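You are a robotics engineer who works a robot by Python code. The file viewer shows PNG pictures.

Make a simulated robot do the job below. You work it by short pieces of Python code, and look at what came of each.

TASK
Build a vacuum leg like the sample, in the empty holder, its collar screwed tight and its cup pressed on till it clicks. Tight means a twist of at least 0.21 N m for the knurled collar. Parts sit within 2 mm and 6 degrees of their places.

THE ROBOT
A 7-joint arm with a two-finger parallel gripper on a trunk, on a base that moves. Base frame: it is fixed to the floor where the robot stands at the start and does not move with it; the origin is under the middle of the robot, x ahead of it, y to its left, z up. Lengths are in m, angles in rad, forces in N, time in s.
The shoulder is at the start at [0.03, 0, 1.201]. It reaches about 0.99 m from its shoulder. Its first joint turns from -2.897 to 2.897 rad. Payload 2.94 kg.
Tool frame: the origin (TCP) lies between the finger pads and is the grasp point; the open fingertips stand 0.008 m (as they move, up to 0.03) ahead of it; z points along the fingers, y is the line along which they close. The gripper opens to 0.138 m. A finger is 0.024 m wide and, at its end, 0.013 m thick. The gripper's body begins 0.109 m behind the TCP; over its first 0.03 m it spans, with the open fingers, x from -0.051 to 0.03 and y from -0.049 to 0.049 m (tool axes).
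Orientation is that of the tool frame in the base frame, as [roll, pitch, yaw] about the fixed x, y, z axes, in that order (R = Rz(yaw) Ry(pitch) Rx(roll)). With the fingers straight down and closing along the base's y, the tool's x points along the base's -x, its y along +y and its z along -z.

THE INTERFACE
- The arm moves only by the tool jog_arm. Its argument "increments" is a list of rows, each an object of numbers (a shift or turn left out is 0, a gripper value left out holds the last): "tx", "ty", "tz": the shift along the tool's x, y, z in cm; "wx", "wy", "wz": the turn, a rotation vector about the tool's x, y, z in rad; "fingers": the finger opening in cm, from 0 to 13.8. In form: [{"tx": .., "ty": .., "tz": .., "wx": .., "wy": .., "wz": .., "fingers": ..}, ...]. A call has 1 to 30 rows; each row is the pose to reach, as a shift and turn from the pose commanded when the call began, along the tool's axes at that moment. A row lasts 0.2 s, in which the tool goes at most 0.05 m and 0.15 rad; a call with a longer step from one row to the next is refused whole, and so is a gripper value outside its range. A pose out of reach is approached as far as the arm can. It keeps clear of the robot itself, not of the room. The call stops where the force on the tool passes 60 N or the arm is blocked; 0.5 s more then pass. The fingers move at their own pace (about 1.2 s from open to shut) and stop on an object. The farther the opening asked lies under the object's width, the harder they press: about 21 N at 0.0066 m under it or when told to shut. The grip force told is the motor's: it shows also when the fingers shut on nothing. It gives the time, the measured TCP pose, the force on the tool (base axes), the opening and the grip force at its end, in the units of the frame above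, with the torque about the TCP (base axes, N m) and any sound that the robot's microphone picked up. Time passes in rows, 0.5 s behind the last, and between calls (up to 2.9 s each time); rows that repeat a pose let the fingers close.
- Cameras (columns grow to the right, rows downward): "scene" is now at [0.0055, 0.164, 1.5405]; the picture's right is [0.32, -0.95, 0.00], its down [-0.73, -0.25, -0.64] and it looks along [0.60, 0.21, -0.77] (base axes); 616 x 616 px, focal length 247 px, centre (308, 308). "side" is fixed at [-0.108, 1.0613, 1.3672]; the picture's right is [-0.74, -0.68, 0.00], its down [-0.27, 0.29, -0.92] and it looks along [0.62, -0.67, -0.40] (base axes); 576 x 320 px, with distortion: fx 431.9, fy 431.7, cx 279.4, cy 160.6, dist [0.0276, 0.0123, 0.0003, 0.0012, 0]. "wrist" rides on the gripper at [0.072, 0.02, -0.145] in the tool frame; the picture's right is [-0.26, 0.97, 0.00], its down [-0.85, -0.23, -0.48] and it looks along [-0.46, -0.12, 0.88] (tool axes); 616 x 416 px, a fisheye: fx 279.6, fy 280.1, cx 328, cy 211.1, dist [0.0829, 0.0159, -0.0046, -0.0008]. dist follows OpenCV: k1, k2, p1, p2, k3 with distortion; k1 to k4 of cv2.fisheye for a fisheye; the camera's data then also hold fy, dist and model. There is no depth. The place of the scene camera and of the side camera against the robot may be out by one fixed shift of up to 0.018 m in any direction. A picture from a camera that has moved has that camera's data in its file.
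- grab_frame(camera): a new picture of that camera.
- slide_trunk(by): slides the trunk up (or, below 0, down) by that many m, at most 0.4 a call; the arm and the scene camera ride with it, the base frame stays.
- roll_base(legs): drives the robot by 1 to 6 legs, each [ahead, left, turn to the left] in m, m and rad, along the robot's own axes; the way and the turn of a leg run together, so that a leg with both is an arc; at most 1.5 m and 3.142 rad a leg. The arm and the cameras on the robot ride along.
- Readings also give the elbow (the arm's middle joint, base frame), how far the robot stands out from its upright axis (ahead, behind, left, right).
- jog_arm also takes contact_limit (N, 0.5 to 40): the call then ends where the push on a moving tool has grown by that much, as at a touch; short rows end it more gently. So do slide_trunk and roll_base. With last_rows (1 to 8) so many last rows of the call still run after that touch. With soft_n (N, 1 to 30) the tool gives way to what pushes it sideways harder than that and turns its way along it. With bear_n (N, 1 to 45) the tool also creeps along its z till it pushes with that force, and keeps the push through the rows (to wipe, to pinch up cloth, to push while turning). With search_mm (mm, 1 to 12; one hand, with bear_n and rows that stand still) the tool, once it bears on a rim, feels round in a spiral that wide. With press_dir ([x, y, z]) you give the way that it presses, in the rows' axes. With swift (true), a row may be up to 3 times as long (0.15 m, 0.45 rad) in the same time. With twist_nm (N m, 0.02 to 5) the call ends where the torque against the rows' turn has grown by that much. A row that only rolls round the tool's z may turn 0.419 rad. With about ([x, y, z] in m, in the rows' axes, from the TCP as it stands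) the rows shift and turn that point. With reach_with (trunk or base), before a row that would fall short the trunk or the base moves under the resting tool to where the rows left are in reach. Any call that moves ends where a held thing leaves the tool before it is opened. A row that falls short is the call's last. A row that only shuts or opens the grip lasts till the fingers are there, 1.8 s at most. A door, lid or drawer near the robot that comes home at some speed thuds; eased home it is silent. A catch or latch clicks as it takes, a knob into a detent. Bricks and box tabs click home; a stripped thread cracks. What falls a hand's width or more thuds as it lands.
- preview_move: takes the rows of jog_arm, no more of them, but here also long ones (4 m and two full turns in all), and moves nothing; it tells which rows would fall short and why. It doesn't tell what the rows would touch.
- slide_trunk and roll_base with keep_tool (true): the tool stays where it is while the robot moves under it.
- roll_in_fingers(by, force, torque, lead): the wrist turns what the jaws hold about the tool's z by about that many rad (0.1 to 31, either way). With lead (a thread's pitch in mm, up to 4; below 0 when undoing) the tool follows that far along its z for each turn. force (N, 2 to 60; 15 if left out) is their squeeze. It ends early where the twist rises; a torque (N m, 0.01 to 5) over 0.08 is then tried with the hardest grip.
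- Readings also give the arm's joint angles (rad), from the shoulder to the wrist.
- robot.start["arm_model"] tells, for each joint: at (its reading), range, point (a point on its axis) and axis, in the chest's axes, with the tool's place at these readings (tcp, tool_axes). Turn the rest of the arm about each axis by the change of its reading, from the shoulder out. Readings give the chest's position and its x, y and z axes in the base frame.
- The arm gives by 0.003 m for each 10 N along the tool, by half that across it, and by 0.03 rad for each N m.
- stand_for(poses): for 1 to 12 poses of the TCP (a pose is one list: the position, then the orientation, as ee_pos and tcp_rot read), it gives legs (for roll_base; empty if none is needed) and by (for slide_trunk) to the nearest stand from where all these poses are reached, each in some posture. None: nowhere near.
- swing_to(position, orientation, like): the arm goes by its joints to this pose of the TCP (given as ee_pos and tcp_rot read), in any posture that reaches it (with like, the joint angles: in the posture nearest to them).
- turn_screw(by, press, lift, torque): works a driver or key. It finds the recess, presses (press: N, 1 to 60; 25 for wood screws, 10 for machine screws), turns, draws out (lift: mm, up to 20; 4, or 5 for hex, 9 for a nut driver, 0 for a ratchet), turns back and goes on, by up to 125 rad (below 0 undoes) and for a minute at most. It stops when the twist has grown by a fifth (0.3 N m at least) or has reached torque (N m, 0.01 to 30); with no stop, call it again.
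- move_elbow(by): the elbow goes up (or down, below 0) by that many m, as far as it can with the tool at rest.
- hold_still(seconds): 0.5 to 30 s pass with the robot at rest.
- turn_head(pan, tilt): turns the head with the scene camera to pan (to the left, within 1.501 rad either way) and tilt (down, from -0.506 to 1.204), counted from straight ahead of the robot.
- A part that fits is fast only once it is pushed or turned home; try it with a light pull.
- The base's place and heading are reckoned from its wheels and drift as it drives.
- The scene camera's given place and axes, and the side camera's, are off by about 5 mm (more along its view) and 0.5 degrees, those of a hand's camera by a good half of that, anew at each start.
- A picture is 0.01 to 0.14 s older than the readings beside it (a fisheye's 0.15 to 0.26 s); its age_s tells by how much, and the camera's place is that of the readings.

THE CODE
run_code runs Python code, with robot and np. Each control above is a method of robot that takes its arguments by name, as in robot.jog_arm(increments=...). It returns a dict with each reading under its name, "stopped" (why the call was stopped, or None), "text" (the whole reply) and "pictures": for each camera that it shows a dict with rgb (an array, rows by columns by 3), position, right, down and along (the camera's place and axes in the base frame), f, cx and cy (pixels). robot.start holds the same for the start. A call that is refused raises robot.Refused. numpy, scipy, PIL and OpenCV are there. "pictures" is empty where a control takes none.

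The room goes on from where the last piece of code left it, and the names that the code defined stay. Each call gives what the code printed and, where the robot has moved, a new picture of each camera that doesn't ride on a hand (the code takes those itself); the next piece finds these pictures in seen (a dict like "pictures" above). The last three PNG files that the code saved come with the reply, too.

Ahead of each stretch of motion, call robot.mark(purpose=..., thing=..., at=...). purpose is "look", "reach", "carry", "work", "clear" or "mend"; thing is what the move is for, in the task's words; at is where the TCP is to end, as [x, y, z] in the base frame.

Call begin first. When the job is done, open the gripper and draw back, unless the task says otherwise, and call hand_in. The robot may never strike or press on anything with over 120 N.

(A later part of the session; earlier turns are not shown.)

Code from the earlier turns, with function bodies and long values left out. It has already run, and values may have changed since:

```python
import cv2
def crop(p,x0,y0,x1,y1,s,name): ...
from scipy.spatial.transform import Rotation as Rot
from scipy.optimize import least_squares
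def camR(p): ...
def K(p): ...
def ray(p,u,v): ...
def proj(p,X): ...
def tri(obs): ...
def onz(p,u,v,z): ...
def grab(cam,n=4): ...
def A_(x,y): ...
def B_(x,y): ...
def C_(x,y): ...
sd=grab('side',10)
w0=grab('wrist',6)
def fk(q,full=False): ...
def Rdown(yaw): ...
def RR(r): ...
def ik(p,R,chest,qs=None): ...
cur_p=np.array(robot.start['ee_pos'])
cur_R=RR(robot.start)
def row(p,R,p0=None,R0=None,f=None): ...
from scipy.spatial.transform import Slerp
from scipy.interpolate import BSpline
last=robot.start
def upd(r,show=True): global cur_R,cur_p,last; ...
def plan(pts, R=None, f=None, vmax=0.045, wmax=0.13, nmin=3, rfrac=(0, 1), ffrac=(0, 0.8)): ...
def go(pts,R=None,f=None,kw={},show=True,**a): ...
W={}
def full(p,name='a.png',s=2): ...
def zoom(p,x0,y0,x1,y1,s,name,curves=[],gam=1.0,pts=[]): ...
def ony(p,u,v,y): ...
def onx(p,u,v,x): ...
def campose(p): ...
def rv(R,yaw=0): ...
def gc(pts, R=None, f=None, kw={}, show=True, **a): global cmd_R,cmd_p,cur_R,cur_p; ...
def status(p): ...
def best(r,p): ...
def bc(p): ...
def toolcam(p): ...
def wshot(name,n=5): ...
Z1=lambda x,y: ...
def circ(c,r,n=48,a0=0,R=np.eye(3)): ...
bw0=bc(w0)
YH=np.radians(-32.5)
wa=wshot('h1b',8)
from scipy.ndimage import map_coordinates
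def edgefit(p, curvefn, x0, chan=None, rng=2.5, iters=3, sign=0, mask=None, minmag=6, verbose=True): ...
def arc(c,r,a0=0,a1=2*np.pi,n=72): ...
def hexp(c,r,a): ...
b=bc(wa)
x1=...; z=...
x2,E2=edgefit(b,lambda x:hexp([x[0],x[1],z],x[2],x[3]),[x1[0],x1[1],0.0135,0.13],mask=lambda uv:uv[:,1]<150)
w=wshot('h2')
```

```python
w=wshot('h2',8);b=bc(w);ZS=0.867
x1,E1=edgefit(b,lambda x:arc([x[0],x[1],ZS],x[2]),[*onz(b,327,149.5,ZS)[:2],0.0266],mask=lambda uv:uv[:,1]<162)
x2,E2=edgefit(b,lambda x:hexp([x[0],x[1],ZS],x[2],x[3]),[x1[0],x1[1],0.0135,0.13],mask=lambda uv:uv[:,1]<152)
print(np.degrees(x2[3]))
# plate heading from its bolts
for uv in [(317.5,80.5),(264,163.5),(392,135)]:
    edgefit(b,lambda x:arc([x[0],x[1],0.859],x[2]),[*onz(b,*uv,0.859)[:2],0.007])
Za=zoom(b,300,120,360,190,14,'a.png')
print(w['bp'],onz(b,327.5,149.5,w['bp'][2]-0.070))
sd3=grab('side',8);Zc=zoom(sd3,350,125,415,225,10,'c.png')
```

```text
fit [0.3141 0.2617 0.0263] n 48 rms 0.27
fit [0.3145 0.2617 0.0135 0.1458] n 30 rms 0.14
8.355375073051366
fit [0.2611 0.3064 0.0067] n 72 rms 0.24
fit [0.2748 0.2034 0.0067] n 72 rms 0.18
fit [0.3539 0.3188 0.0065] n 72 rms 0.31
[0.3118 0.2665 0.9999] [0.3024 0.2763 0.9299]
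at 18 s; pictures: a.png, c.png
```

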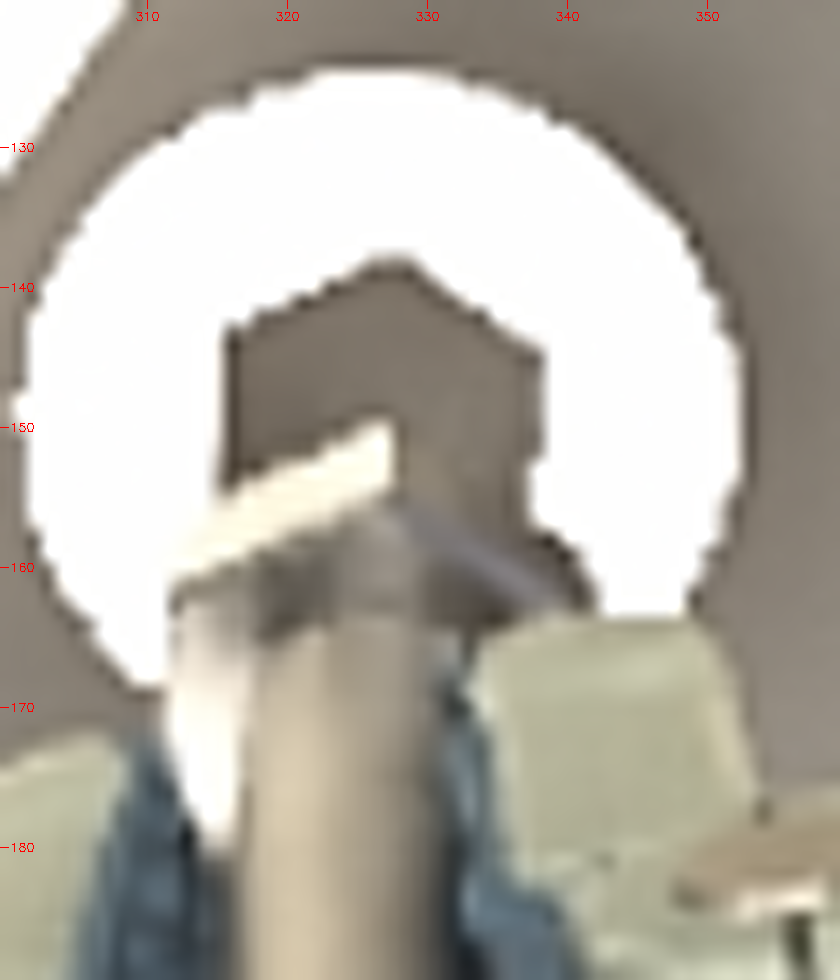

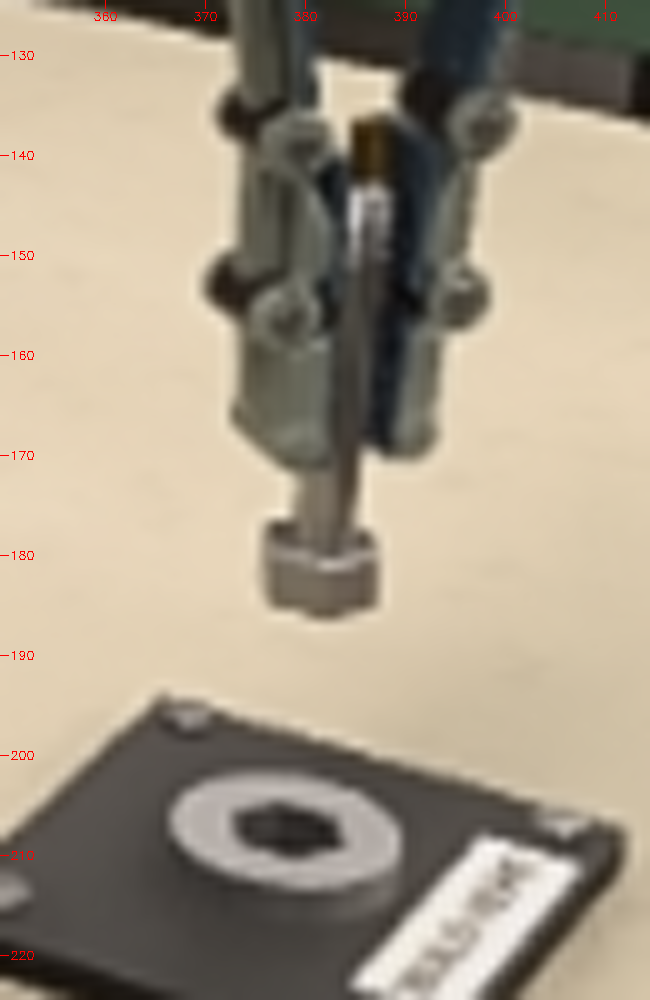

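```python
zt=w['bp'][2]-0.058
V=np.array([onz(b,*Za(*xy),zt) for xy in [(396,497),(172,588)]]);print(V,np.degrees(np.arctan2(*(V[1]-V[0])[1::-1]))%60,np.linalg.norm(V[1]-V[0]))
b2=bc(W['s2']);V=np.array([onz(b2,280+(x+.5)/7-.5,140+(y+.5)/7-.5,0.857) for x,y in [(236,275),(240,157),(352,105),(447,165)]])
s=least_squares(lambda x:(np.array([x[:2]+x[2]*np.array([np.cos(x[3]+k*np.pi/3),np.sin(x[3]+k*np.pi/3)]) for k in (4,3,2,1)])-V[:,:2]).ravel(),[0.7,0,0.0127,0.7],x_scale=[1e-3,1e-3,1e-3,.1]);print(s.x,np.degrees(s.x[3]))
# softer ends, so that pictures show the settled pose
def plan(pts,R=None,f=None,vmax=0.045,wmax=0.13,nmin=3,rfrac=(0,1),ffrac=(0,0.8)):
    C=np.array([cur_p]+[np.array(p,float) for p in pts]);k=min(2,len(C)-1)
    kn=np.r_[[0]*k,np.linspace(0,1,len(C)-k+1),[1]*k]
    S=BSpline(kn,C,k)(np.linspace(0,1,600));L=np.r_[0,np.cumsum(np.linalg.norm(np.diff(S,axis=0),axis=1))]
    R=cur_R if R is None else R
    sl=Slerp([0,1],Rot.from_matrix([cur_R,R]));f0=last['gripper_width']*100
    for n in range(nmin,31):
        i=np.arange(n);v=np.minimum(1,np.minimum((i+.8)/2.5,((n-i-.2)/4)**1.8));s=np.cumsum(v)/v.sum()
        ps=np.stack([np.interp(s*L[-1],L,S[:,j]) for j in range(3)],1)
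        Rs=sl(np.clip((s-rfrac[0])/(rfrac[1]-rfrac[0]),0,1))
        dp=np.linalg.norm(np.diff(np.vstack([cur_p,ps]),axis=0),axis=1).max()
        Ra=Rot.concatenate([Rot.from_matrix(cur_R),Rs]);dw=(Ra[:-1].inv()*Ra[1:]).magnitude().max()
        if dp<=vmax and dw<=wmax:break
    else: raise ValueError('too long')
    return [row(ps[i],Rs[i].as_matrix(),f=None if f is None else min(13.8,max(0,f0+(f-f0)*np.clip((s[i]-ffrac[0])/(ffrac[1]-ffrac[0]),0,1)))) for i in range(n)]
cmd_p,cmd_R=w['bp'].copy(),w['bR'].copy()
robot.mark(purpose='carry',thing='stem of the vacuum leg',at=[0.3158,0.262,0.925])
gc([[0.3158,0.262,0.975],[0.3158,0.262,0.9435]],Rdown(YH),vmax=0.025)
w=wshot('h3',8);status(w);b=bc(w)
x1,E1=edgefit(b,lambda x:arc([x[0],x[1],ZS],x[2]),[0.3143,0.2617,0.0264],mask=lambda uv:uv[:,1]<160+10*(uv[:,0]<320),rng=4)
Za=zoom(b,285,120,370,190,12,'a.png',[circ([*x1[:2],ZS],x1[2]),circ([*x1[:2],ZS],0.0135,6,0.133)])
sd4=grab('side',8);Zc=zoom(sd4,350,150,415,225,12,'c.png')
```

```text
[[0.3033 0.2758 0.9419]
 [0.2978 0.2638 0.9419]] 5.475752480330243 0.013189388011893071
[ 0.7007 -0.0012  0.0133  0.7369] 42.222976875848914
time_s: 19.4
ee_pos: [0.316, 0.2618, 0.9445]
tcp_rot: [-3.139, -0.002, 2.572]
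ft_force: [-0.4, -0.6, -1.6]
torque: [-0.02, 0.04, -0.03]
gripper_width: 0.0136
gripper_force: 19.7
joint angles: [0.611, 0.419, 0.023, 2.267, -0.026, 0.457, 0.141]
elbow: [0.1524, 0.3388, 1.519]
joints allow a turn about the tool's z of: [3.84, -4.189]
trunk travel left (down, up): [-0.421, 0.032]
robot x, y, heading: [-0.0413, 0.4155, 0.135]
stands out: [0.385, 0.283, 0.283, 0.283]
chest position: [-0.0376, 0.4169, 1.2013]
chest axes: [[0.9906, 0.1369, -0.0002], [-0.1369, 0.9906, 0.0001], [0.0002, 0.0, 1.0]]
head pan, tilt: [0.328, 0.88]
ee [0.316  0.2618 0.9445] [ 0.2 -0.2  1. ] [-1.1  3.1 -2.4]
fk [0.3173 0.2619 0.945 ] [ 1.5 -0.1  1.5] [-1.4  2.3 -3.2]
cam [0.3179 0.2608 0.9448] [ 2.1 -1.2  1.3] [-0.6  2.9  2.2]
fit [0.3141 0.2631 0.0259] n 40 rms 0.17
at 19 s; pictures: scene, side, a.png, c.png
```

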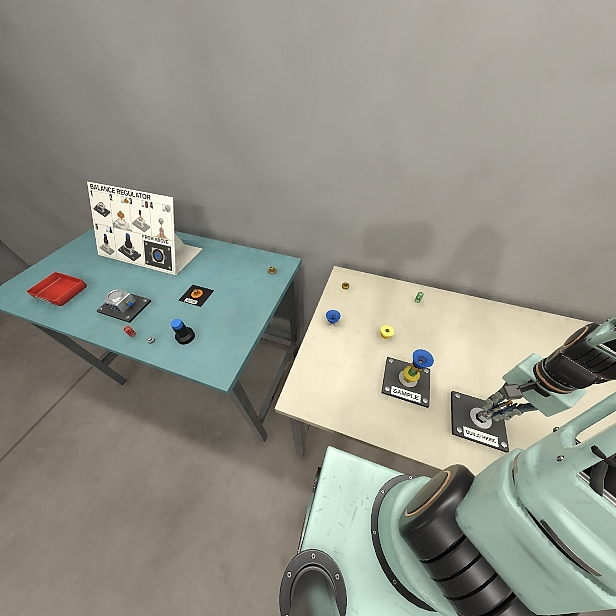

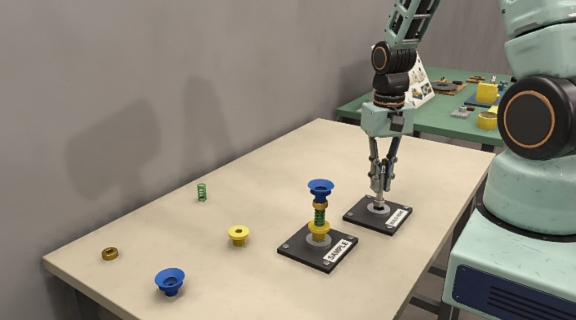

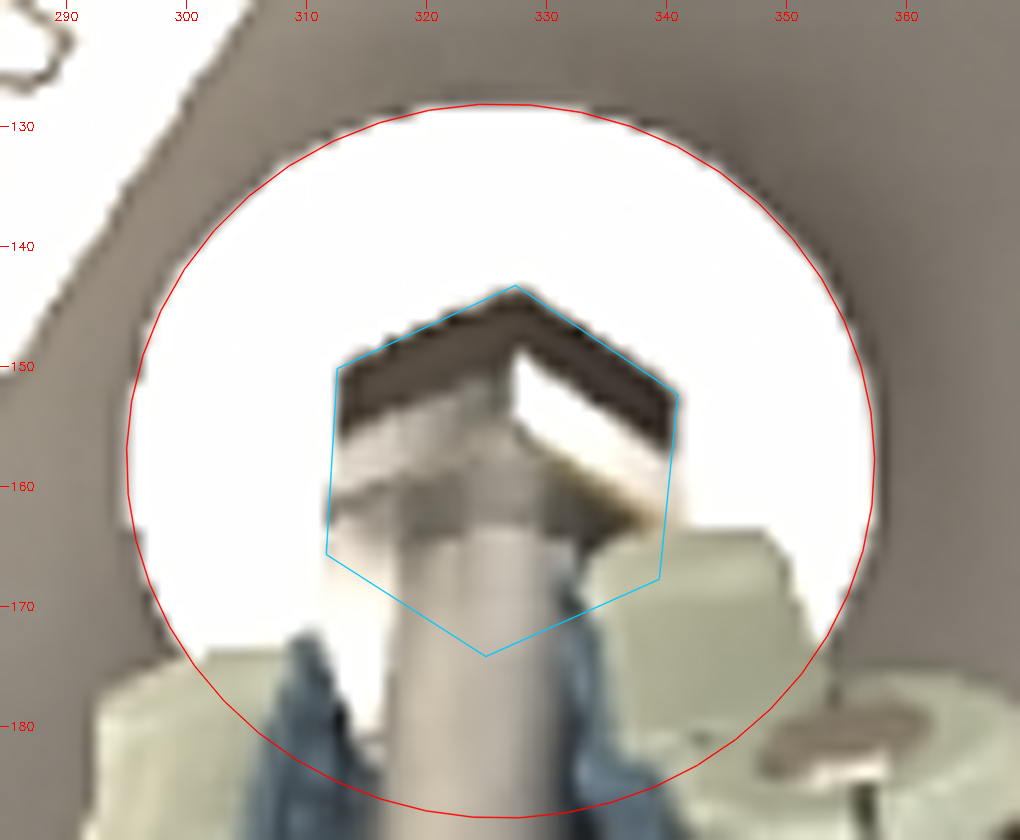

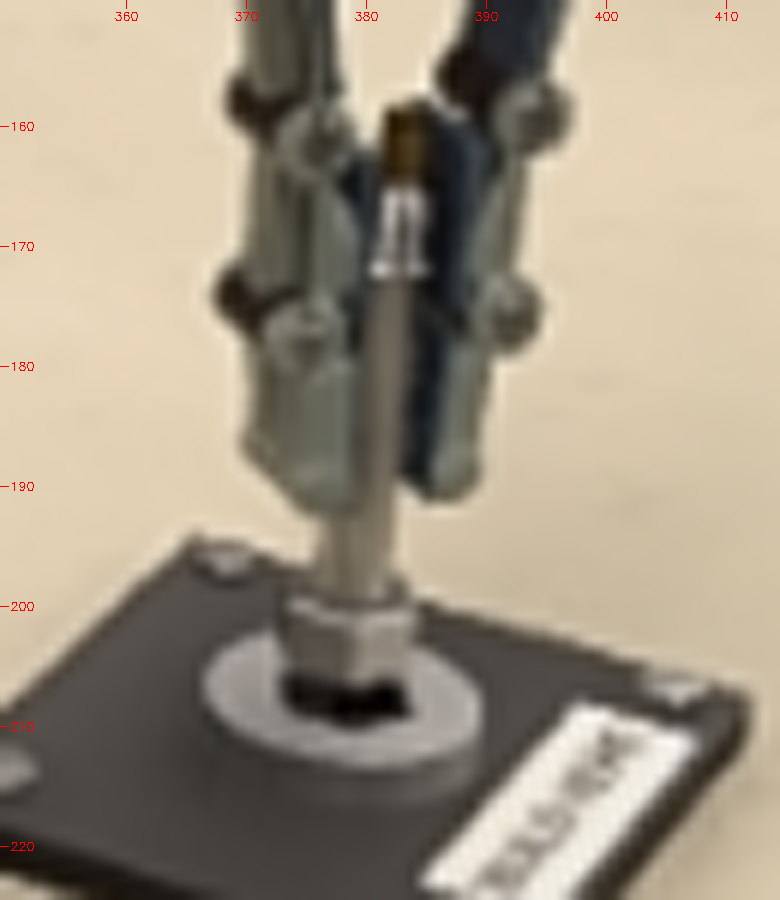

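```python
def down(xy,zs,kw,R=None,show=True):
    global cmd_p,cmd_R
    R=cmd_R if R is None else R
    rows=[row([*xy,z],R,cmd_p,cmd_R) for z in zs]
    r=upd(robot.jog_arm(increments=rows,**kw),show);cmd_p=np.array([*xy,zs[-1]]);cmd_R=R
    return r
r=down([0.3145,0.263],[0.941,0.938,0.935,0.932,0.929,0.926,0.924,0.922,0.920],dict(contact_limit=5))
w=wshot('h4',8);status(w);b=bc(w)
x1,E1=edgefit(b,lambda x:arc([x[0],x[1],ZS],x[2]),[0.3143,0.2627,0.026],mask=lambda uv:uv[:,1]<160+10*(uv[:,0]<320),rng=4)
Za=zoom(b,285,120,370,190,12,'a.png')
sd4=grab('side',8);Zc=zoom(sd4,350,150,415,225,12,'c.png')
```

```text
time_s: 21.4
ee_pos: [0.3139, 0.2614, 0.9271]
tcp_rot: [-3.141, -0.002, 2.572]
ft_force: [-0.2, 0.6, -1.6]
torque: [0.01, -0.04, 0.03]
gripper_width: 0.0136
gripper_force: 19.0
joint angles: [0.607, 0.464, 0.019, 2.276, -0.028, 0.405, 0.141]
elbow: [0.1652, 0.3329, 1.5087]
joints allow a turn about the tool's z of: [4.014, -4.189]
trunk travel left (down, up): [-0.421, 0.032]
robot x, y, heading: [-0.0413, 0.4155, 0.135]
stands out: [0.383, 0.283, 0.283, 0.283]
chest position: [-0.0377, 0.4169, 1.2012]
chest axes: [[0.9906, 0.1369, -0.0001], [-0.1369, 0.9906, 0.0], [0.0001, 0.0, 1.0]]
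head pan, tilt: [0.328, 0.88]
stopped in row 7: the force on the tool changed by as much as was asked; the commanded pose now lies on the row's line, as far along as the tool got
ee [0.3139 0.2614 0.9271] [-0.6 -1.6  7.1] [ 0.6  2.  -2.4]
fk [0.3146 0.2633 0.9271] [0.1 0.3 7.1] [-0.9  4.1 -0.8]
cam [0.3155 0.2619 0.9262] [ 1.  -1.1  6.2] [-1.5  3.1  1.8]
fit [0.3139 0.2617 0.0263] n 32 rms 0.15
at 21 s; pictures: scene, side, a.png, c.png
```

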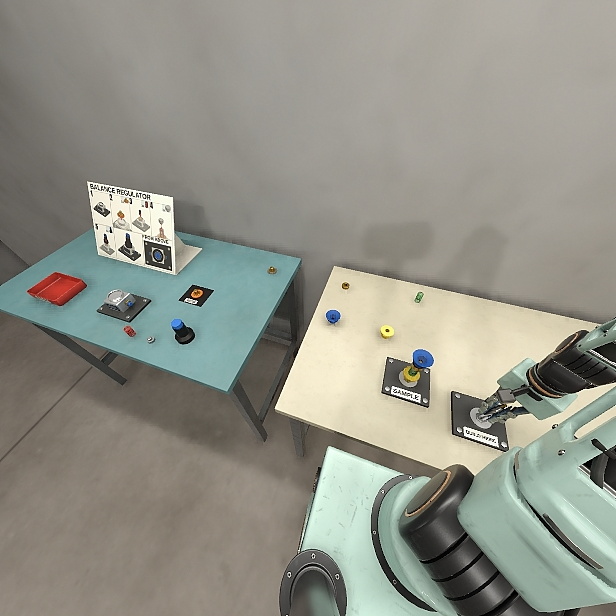

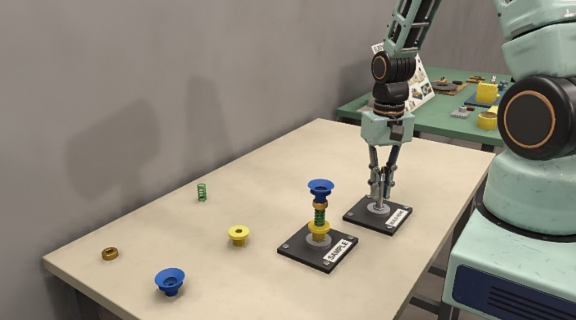

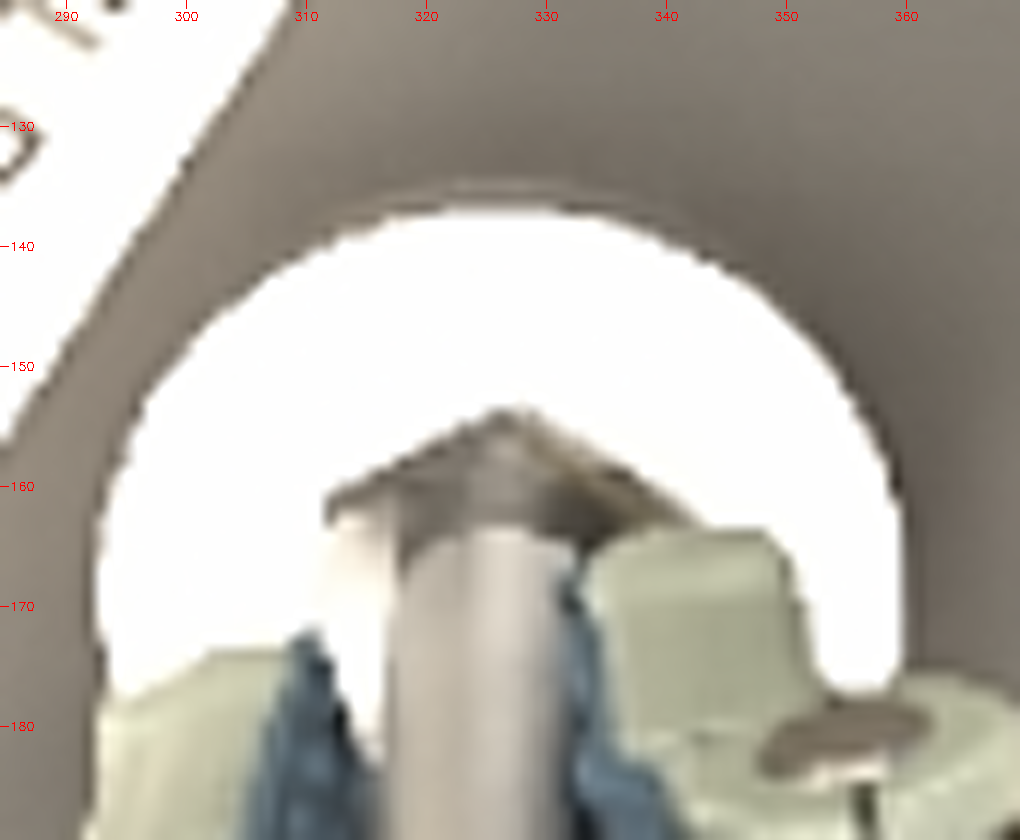

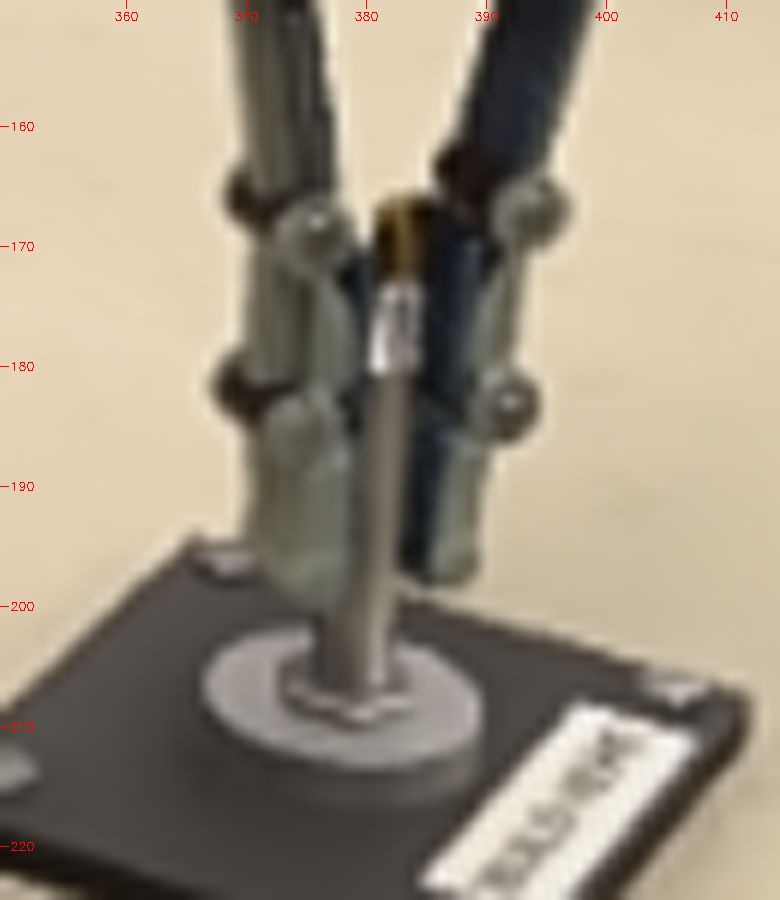

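```python
cmd_p[2]=0.9262
sc2=grab('scene',8)
bh1,bh2=bc(W['h1b']),bc(W['h2'])
print('yellow',tri([(bw0,230+1286.5/6-.5,200+545.5/6-.5),(bh1,440+1140.5/7-.5,497.5/7-.5)]),onz(bh2,602,75.5,0.875))
zoom(w0,170,200,250,290,10,'a.png');zoom(w0,420,140,510,260,8,'b.png')
zoom(sc2,315,275,440,400,8,'c.png')
for n,uv,z in [('yellow',B_(952,427),0.874),('cup',B_(539,705),0.876),('spring',B_(734,237),0.845),('collar',B_(179,545),0.856)]: print(n,onz(sd,*uv,z))
```

```text
yellow (array([0.469 , 0.5555, 0.8772]), [0.0008, 0.0008]) [0.4703 0.5534 0.875 ]
yellow [0.4742 0.5553 0.874 ]
cup [0.4511 0.7391 0.876 ]
spring [0.6833 0.4892 0.845 ]
collar [0.6325 0.7589 0.856 ]
at 21 s; pictures: a.png, b.png, c.png
```

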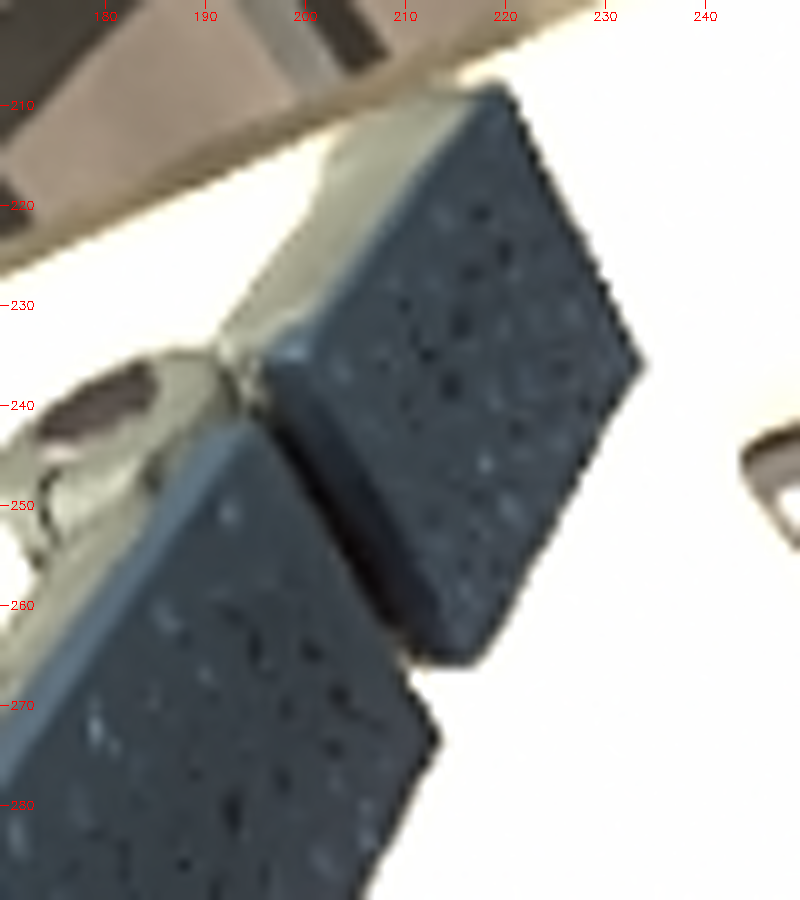

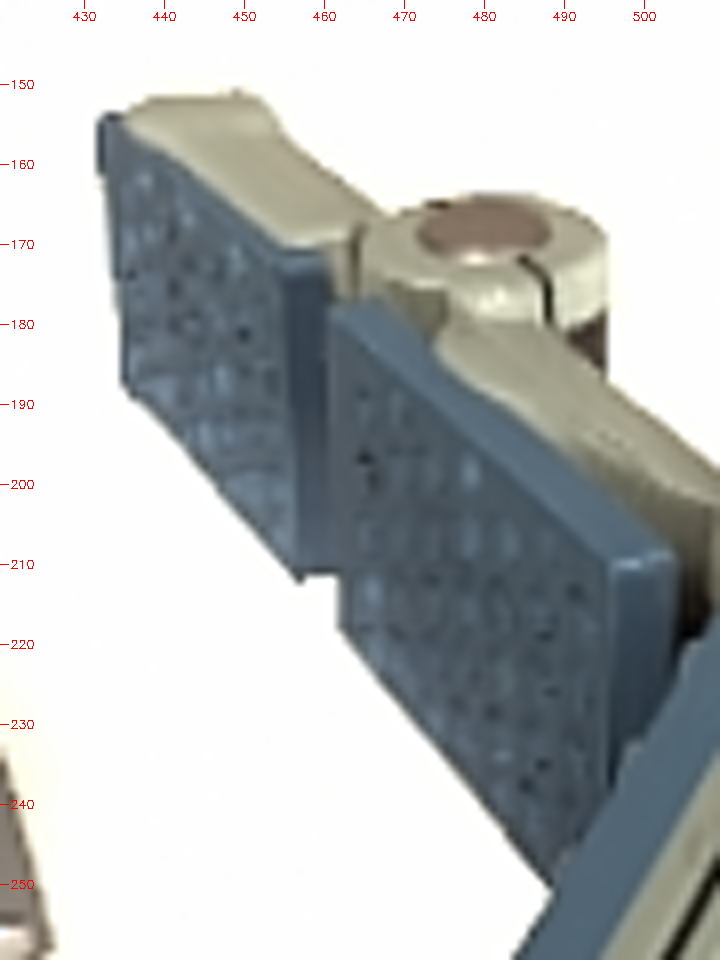

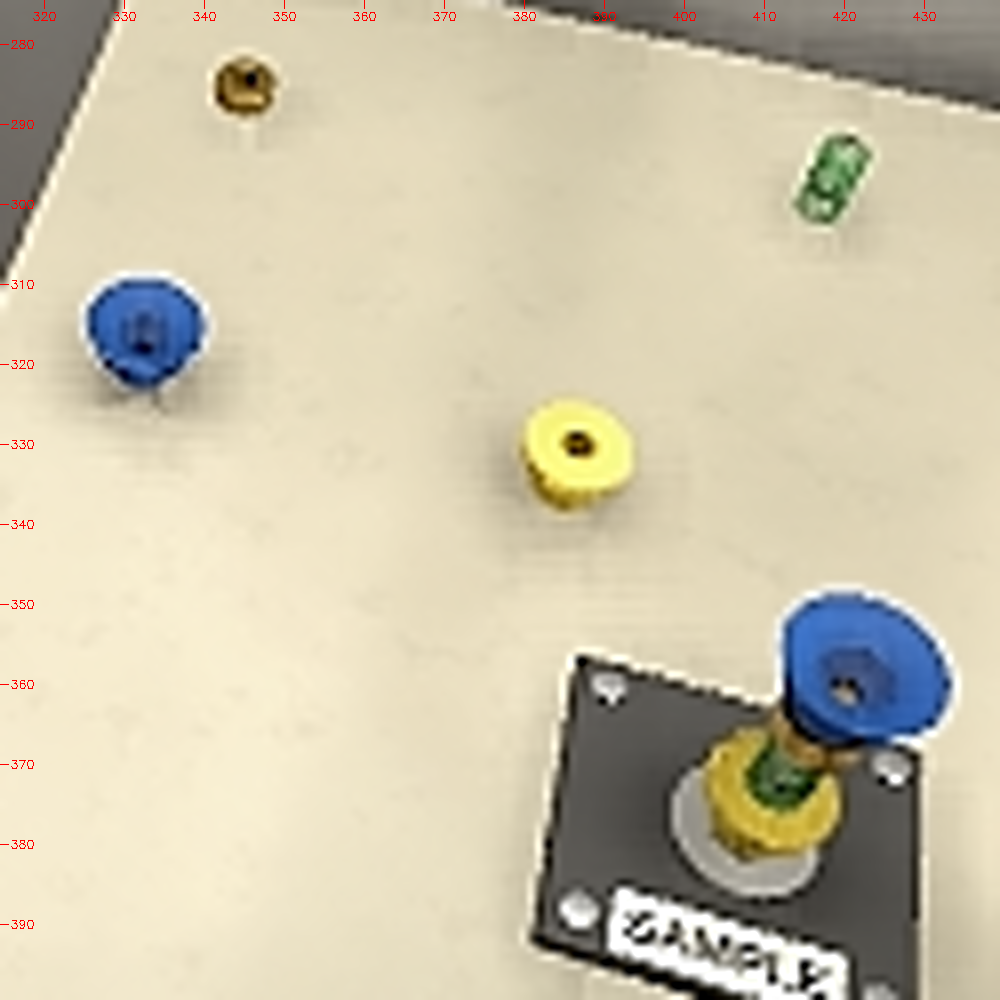

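```python
t0=toolcam(w0)
L=[(170+(x+.5)/10-.5,200+(y+.5)/10-.5) for x,y in [(505,80),(648,365),(478,664),(305,358)]]
Rr=[(420+(x+.5)/8-.5,140+(y+.5)/8-.5) for x,y in [(95,115),(123,386),(298,582),(284,257)]]
for l,r_ in zip(L,Rr):
    s=least_squares(lambda x:np.r_[proj(t0,[x[0],x[1]-0.069,x[2]])[0]-l,proj(t0,[x[0],x[1]+0.069,x[2]])[0]-r_],[0,0,0.],x_scale=1e-3);print(s.x,s.fun.round(1))
robot.mark(purpose='clear',thing='stem of the vacuum leg',at=[0.3145,0.263,1.02])
r=upd(robot.jog_arm(increments=[{'fingers':3.0}]),False)
robot.mark(purpose='reach',thing='yellow bush of the vacuum leg',at=[0.470,0.554,0.89])
gc([[0.3145,0.263,1.04],[0.33,0.275,1.05],[0.49,0.42,1.05],[0.470,0.554,1.0],[0.470,0.554,0.935]],Rdown(np.radians(15)),f=6.6,rfrac=(0.25,0.95))
w=wshot('y1',8);status(w);b=bc(w);full(w)
```

```text
[ 0.0112 -0.0013  0.0121] [ 0.   0.1 -0.  -0.1]
[-0.012  -0.0014  0.0125] [-0.  -0.1  0.   0.1]
[-0.0105 -0.0011 -0.0225] [ 0.1  0.3 -0.1 -0.3]
[ 0.0124 -0.0008 -0.0225] [-0.2 -0.7  0.1  0.6]
time_s: 25.6
ee_pos: [0.4699, 0.5549, 0.9359]
tcp_rot: [-3.142, 0.001, -2.882]
ft_force: [-0.9, -0.2, -0.1]
torque: [0.05, 0.03, -0.04]
gripper_width: 0.0645
gripper_force: 0.0
joint angles: [0.075, 0.691, 0.274, 1.794, -0.274, 0.693, 0.229]
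elbow: [0.246, 0.4493, 1.4584]
joints allow a turn about the tool's z of: [3.84, -3.84]
trunk travel left (down, up): [-0.421, 0.032]
robot x, y, heading: [-0.0413, 0.4155, 0.135]
stands out: [0.575, 0.283, 0.283, 0.283]
chest position: [-0.0393, 0.4164, 1.2004]
chest axes: [[0.9906, 0.137, 0.0], [-0.137, 0.9906, 0.0], [0.0, 0.0, 1.0]]
head pan, tilt: [0.328, 0.88]
ee [0.4699 0.5549 0.9359] [-0.1  0.9  0.9] [ 0.7 -0.9 -2.2]
fk [0.4688 0.5541 0.9368] [-1.2  0.1  1.8] [-0.2 -0.8 -2.3]
cam [0.4695 0.5543 0.9365] [-0.5  0.3  1.5] [-0.2 -1.6  0.9]
at 26 s; pictures: scene, side, a.png
```

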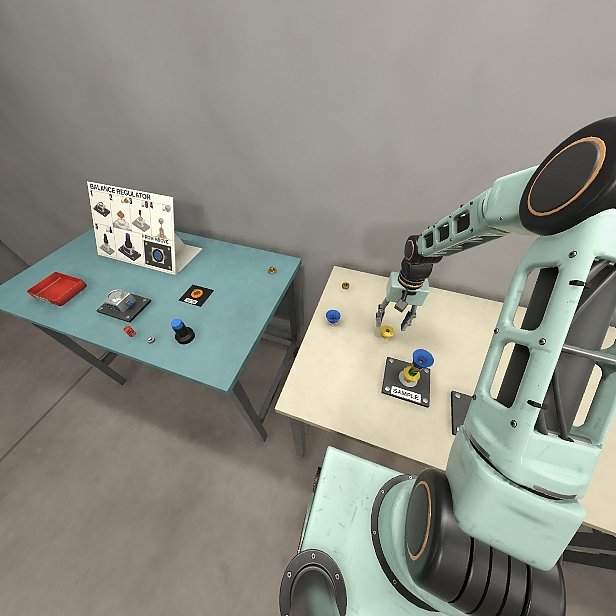

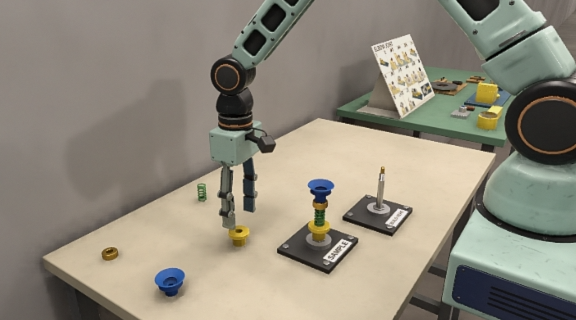

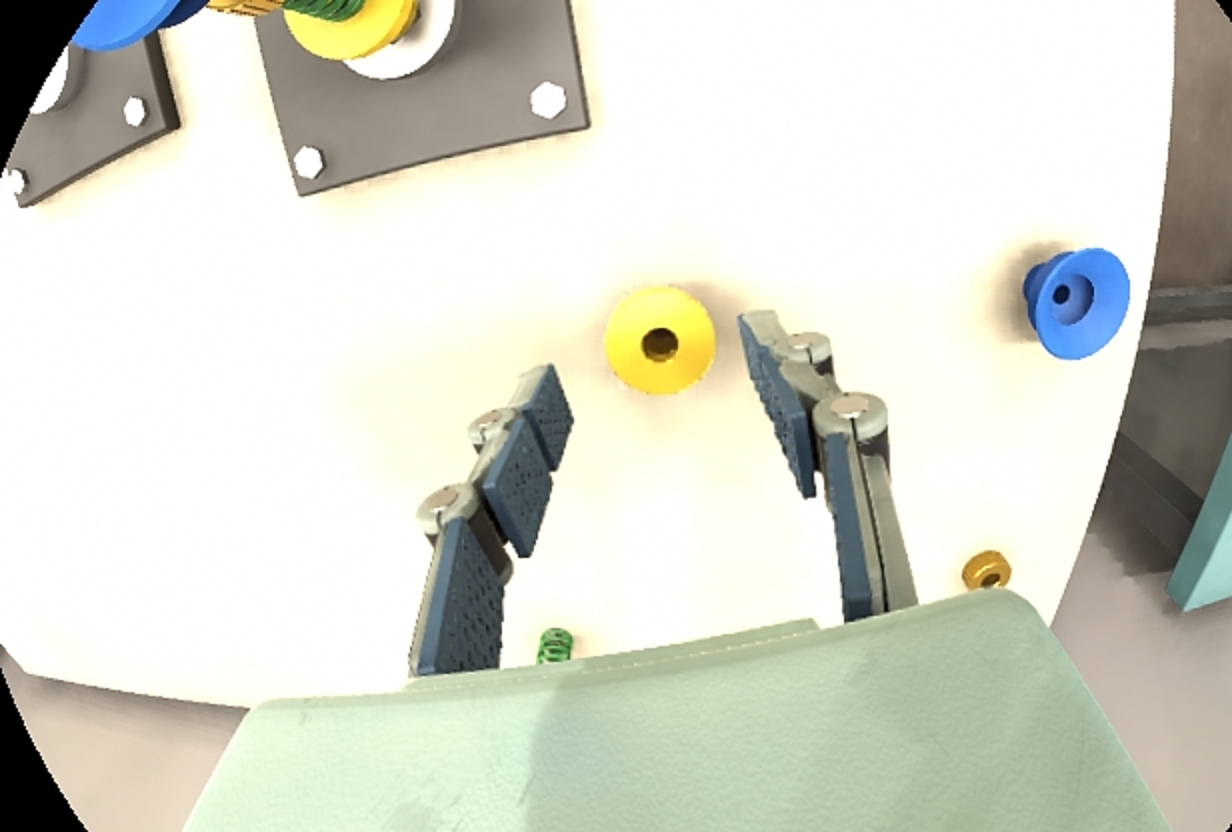

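```python
ZY=0.876
xh,_=edgefit(b,lambda x:arc([x[0],x[1],ZY],x[2]),[*onz(b,330,172,ZY)[:2],0.007],chan=[1,0,0])
xf,_=edgefit(b,lambda x:arc([x[0],x[1],ZY],x[2],-1.6,1.6),[*xh[:2],0.022],chan=[0,0,1])
uvh=proj(b,[*xh[:2],ZY])[0]
x_,_=edgefit(bh2,lambda x:arc([x[0],x[1],ZY],x[2]),[*onz(bh2,602,75.5,ZY)[:2],0.007],chan=[0,1,0])
print(tri([(b,*uvh),(bh2,*proj(bh2,[*x_[:2],ZY])[0])]))
zoom(b,295,135,365,205,12,'a.png',[circ([*xh[:2],ZY],xh[2]),circ([*xf[:2],ZY],xf[2]),circ([*xf[:2],ZY-0.007],xf[2])])
zoom(b,470,115,575,300,6,'b.png')
sd5=grab('side',10);zoom(sd5,300,160,410,255,10,'c.png')
print(w['bp'])
```

```text
fit [0.4712 0.5559 0.0071] n 72 rms 0.16
fit [0.4713 0.5555 0.0214] n 70 rms 0.33
fit [0.4695 0.5524 0.0068] n 72 rms 0.2
(array([0.4727, 0.5559, 0.8719]), [0.0, 0.0])
[0.4691 0.5543 0.9366]
at 26 s; pictures: a.png, b.png, c.png
```

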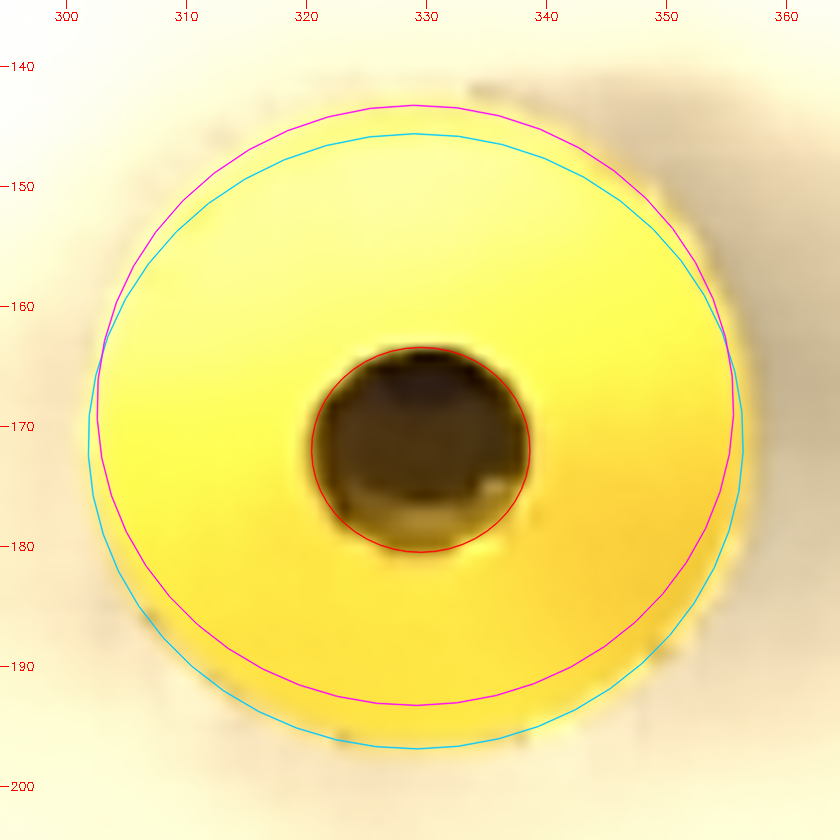

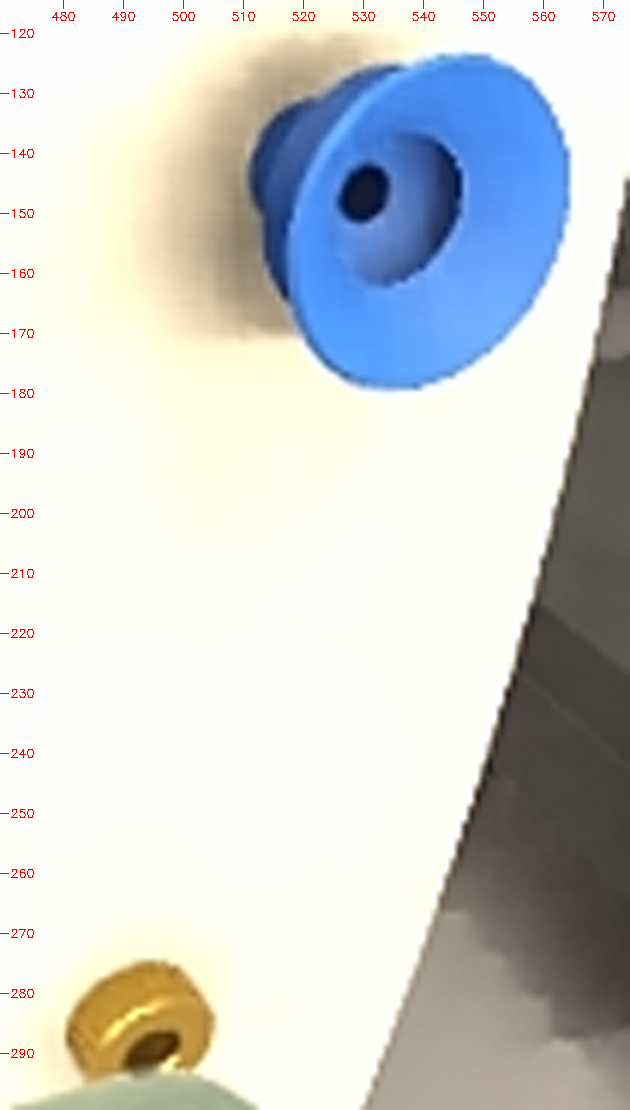

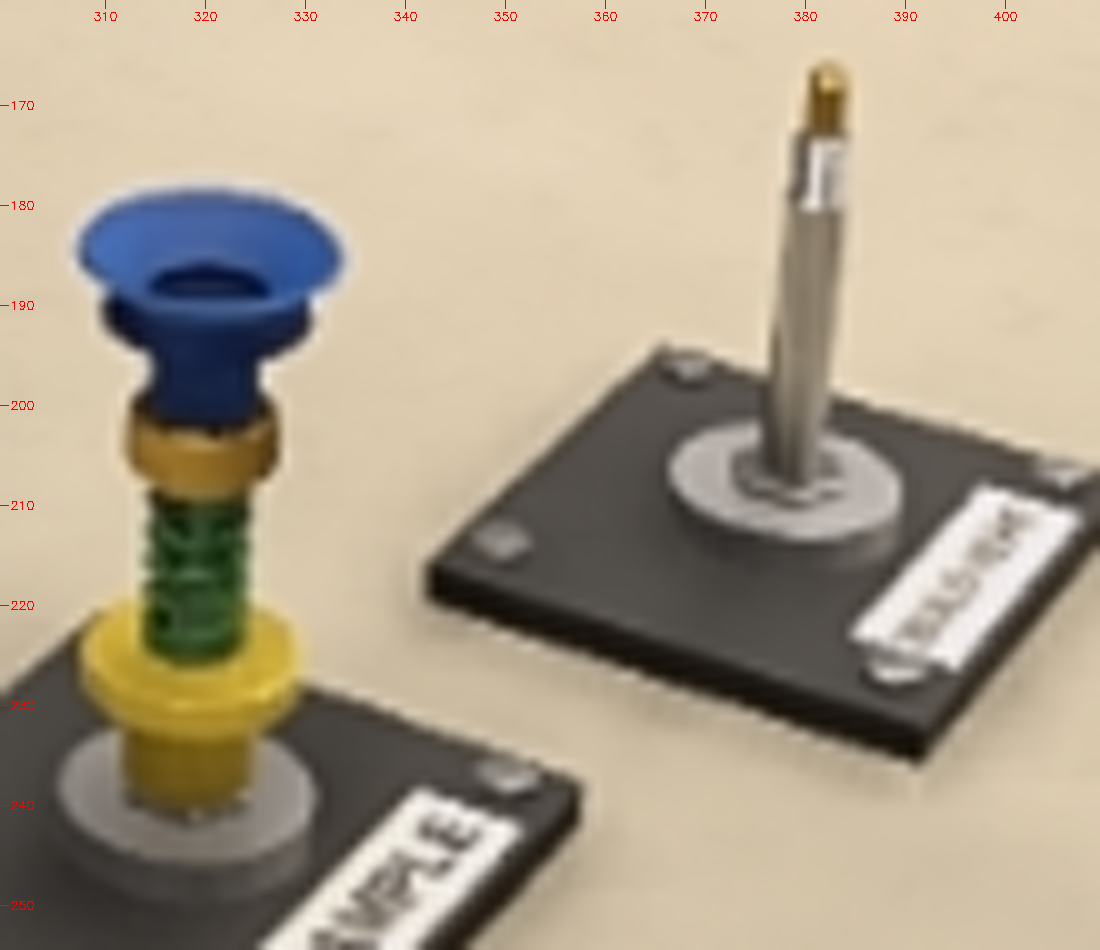

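```python
CTc=np.array([0.0717,0.0215,-0.145])
gc([[0.4725,0.5572,0.915],[0.4725,0.5572,0.888]],f=5.6,vmax=0.025,show=False)
w=wshot('y2',6);status(w);b=bc(w);ZY=0.874
xh,_=edgefit(b,lambda x:arc([x[0],x[1],ZY],x[2]),[0.472,0.557,0.0072],chan=[1,0,0],rng=4)
print(w['bp'])
if np.linalg.norm(xh[:2]-w['bp'][:2])<0.002:
    r=upd(robot.jog_arm(increments=[{'fingers':3.5}]))
    w=wshot('y3',6);b=bc(w)
zoom(b,260,140,400,270,7,'a.png',[circ([*xh[:2],ZY],xh[2])])
```

```text
ee [0.4726 0.5559 0.89  ] [ 0.1 -1.3  2. ] [ 0.7 -0.9 -2.2]
fk [0.4709 0.5571 0.8914] [-1.6 -0.1  3.4] [ 0.9 -1.  -1.5]
cam [0.4729 0.5568 0.892 ] [ 0.4 -0.4  4. ] [ 0.6 -3.1  0.1]
fit [0.4721 0.5577 0.0074] n 72 rms 0.39
[0.4716 0.5568 0.8913]
time_s: 27.2
ee_pos: [0.4724, 0.556, 0.8898]
tcp_rot: [-3.142, 0.001, -2.882]
ft_force: [-0.8, 0.6, 0.1]
mean force: [-0.2, 0.58, 0.15]
torque: [0.0, 0.01, 0.0]
gripper_width: 0.0428
gripper_force: 13.7
joint angles: [0.045, 0.787, 0.241, 1.778, -0.298, 0.609, 0.25]
elbow: [0.2707, 0.4542, 1.4299]
joints allow a turn about the tool's z of: [3.84, -3.84]
trunk travel left (down, up): [-0.421, 0.032]
robot x, y, heading: [-0.0413, 0.4155, 0.135]
stands out: [0.577, 0.283, 0.283, 0.283]
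chest position: [-0.0392, 0.4164, 1.2004]
chest axes: [[0.9906, 0.137, 0.0], [-0.137, 0.9906, 0.0], [0.0, 0.0, 1.0]]
head pan, tilt: [0.328, 0.88]
at 27 s; pictures: scene, side, a.png
```

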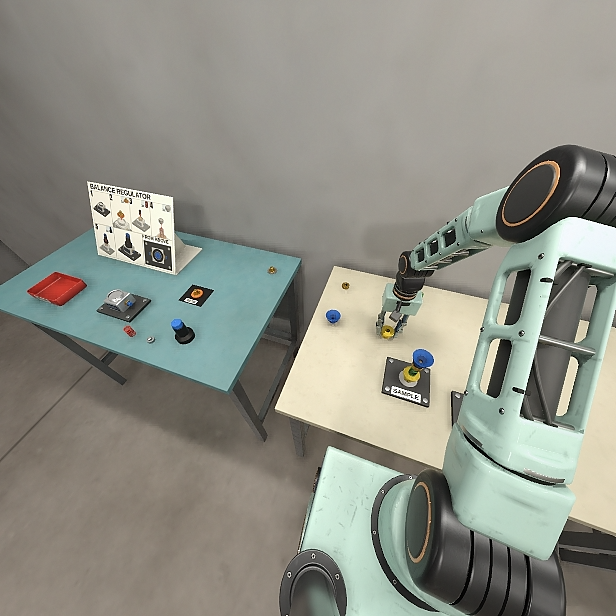

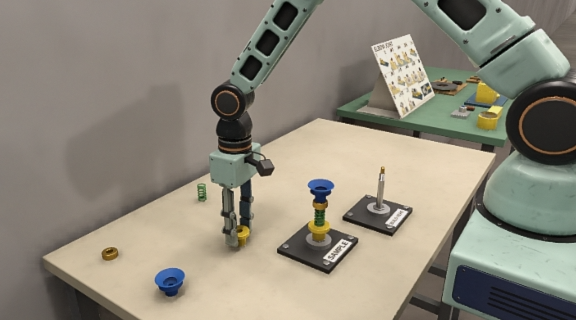

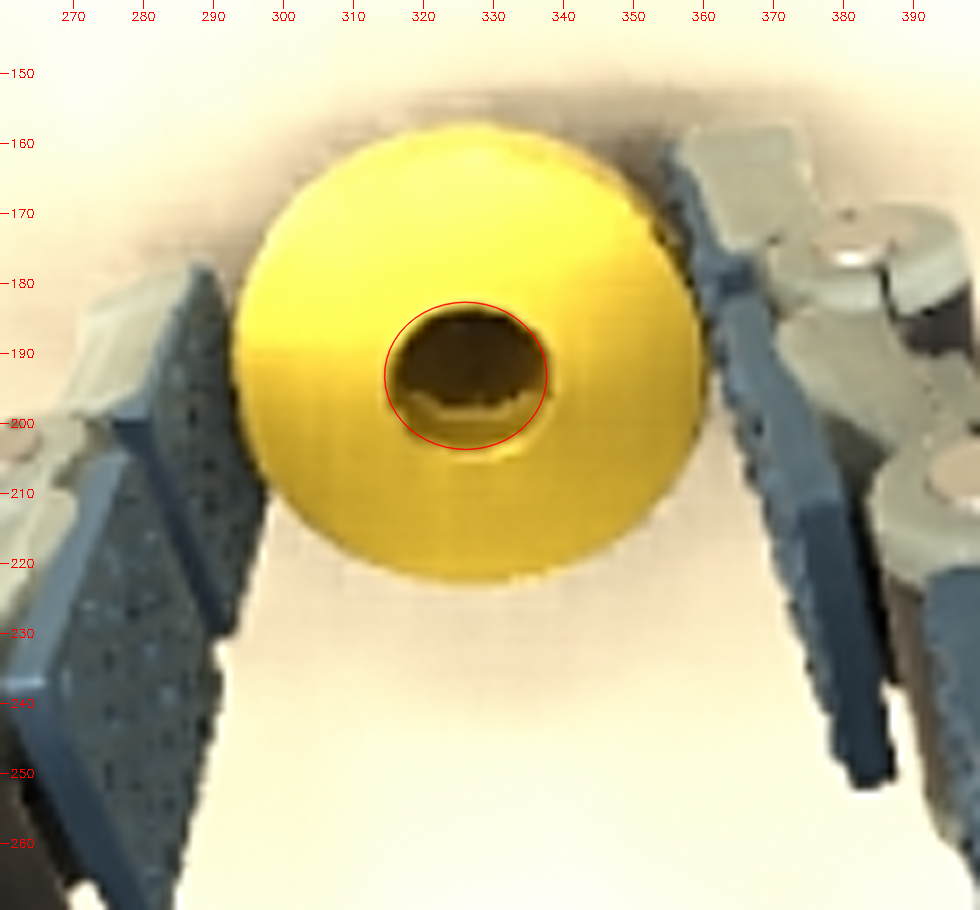

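```python
Z5=lambda x,y:(300+(x+.5)/10-.5,160+(y+.5)/10-.5)
# tie the side camera to the holder's ring
H=np.array([0.3150,0.2632])
xr,_=edgefit(sd,lambda x:arc([x[0],x[1],ZS],x[2]),[*onz(sd,*A_(830,334),ZS)[:2],0.026])
dS=np.r_[H-xr[:2],0]
def sdc(p):
    q=dict(p);q['position']=np.array(p['position'])+dS;return q
def onaxis(p,u,v,c):
    o,d=ray(p,u,v);t=np.dot(np.array(c[:2])-o[:2],d[:2])/np.dot(d[:2],d[:2]);return o+t*d
for n,xy in [('tip',(829,70)),('thread top',(821,130)),('thread bottom',(814,198)),('head top',(788,472))]: print(n,onaxis(sdc(sd5),*Z5(*xy),H))
xs,_=edgefit(sdc(sd5),lambda x:arc([x[0],x[1],ZS],x[2],0.2,4.2),[*onz(sdc(sd5),*Z5(187,793),ZS)[:2],0.026],rng=1.5)
for n,xy in [('flange top',(190,658)),('collar bottom',(201,460)),('collar top',(204,412)),('cup top',(211,250)),('cup mid',(208,308))]: print(n,onaxis(sdc(sd5),*Z5(*xy),xs))
robot.mark(purpose='carry',thing='yellow bush of the vacuum leg',at=[0.315,0.263,0.915])
gc([[0.4725,0.5572,0.98],[0.47,0.41,1.06],[0.3148,0.263,1.07],[0.3148,0.263,1.026]],show=False)
w=wshot('y4',8);status(w);b=bc(w);print(last['gripper_width'],last['gripper_force'],last['ft_force'],w['bp'])
zoom(b,270,100,390,240,7,'a.png',[circ([*H,ZS],0.0262)])
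sd6=grab('side',10);zoom(sd6,350,115,420,225,10,'c.png')
```

```text
fit [0.3175 0.2616 0.0263] n 72 rms 0.13
tip [0.3147 0.263  0.9711]
thread top [0.315  0.2632 0.9563]
thread bottom [0.315  0.2632 0.9394]
head top [0.3145 0.263  0.8689]
fit [0.3383 0.458  0.0261] n 72 rms 0.09
flange top [0.3386 0.4582 0.8982]
collar bottom [0.3381 0.4579 0.9439]
collar top [0.338  0.4577 0.9547]
cup top [0.338  0.4577 0.9904]
cup mid [0.338  0.4578 0.9778]
ee [0.3153 0.2619 1.0278] [ 0.5 -1.1  1.8] [ 0.1  1.1 -2.2]
fk [0.3138 0.2621 1.0283] [-1.  -0.9  2.3] [ 0.2 -0.4 -3.6]
cam [0.3149 0.262  1.0283] [ 0.1 -1.   2.3] [-0.4 -2.2  0.5]
0.0428 20.3 [0.0, 0.1, -1.4] [0.3143 0.262  1.0282]
at 30 s; pictures: scene, side, a.png, c.png
```

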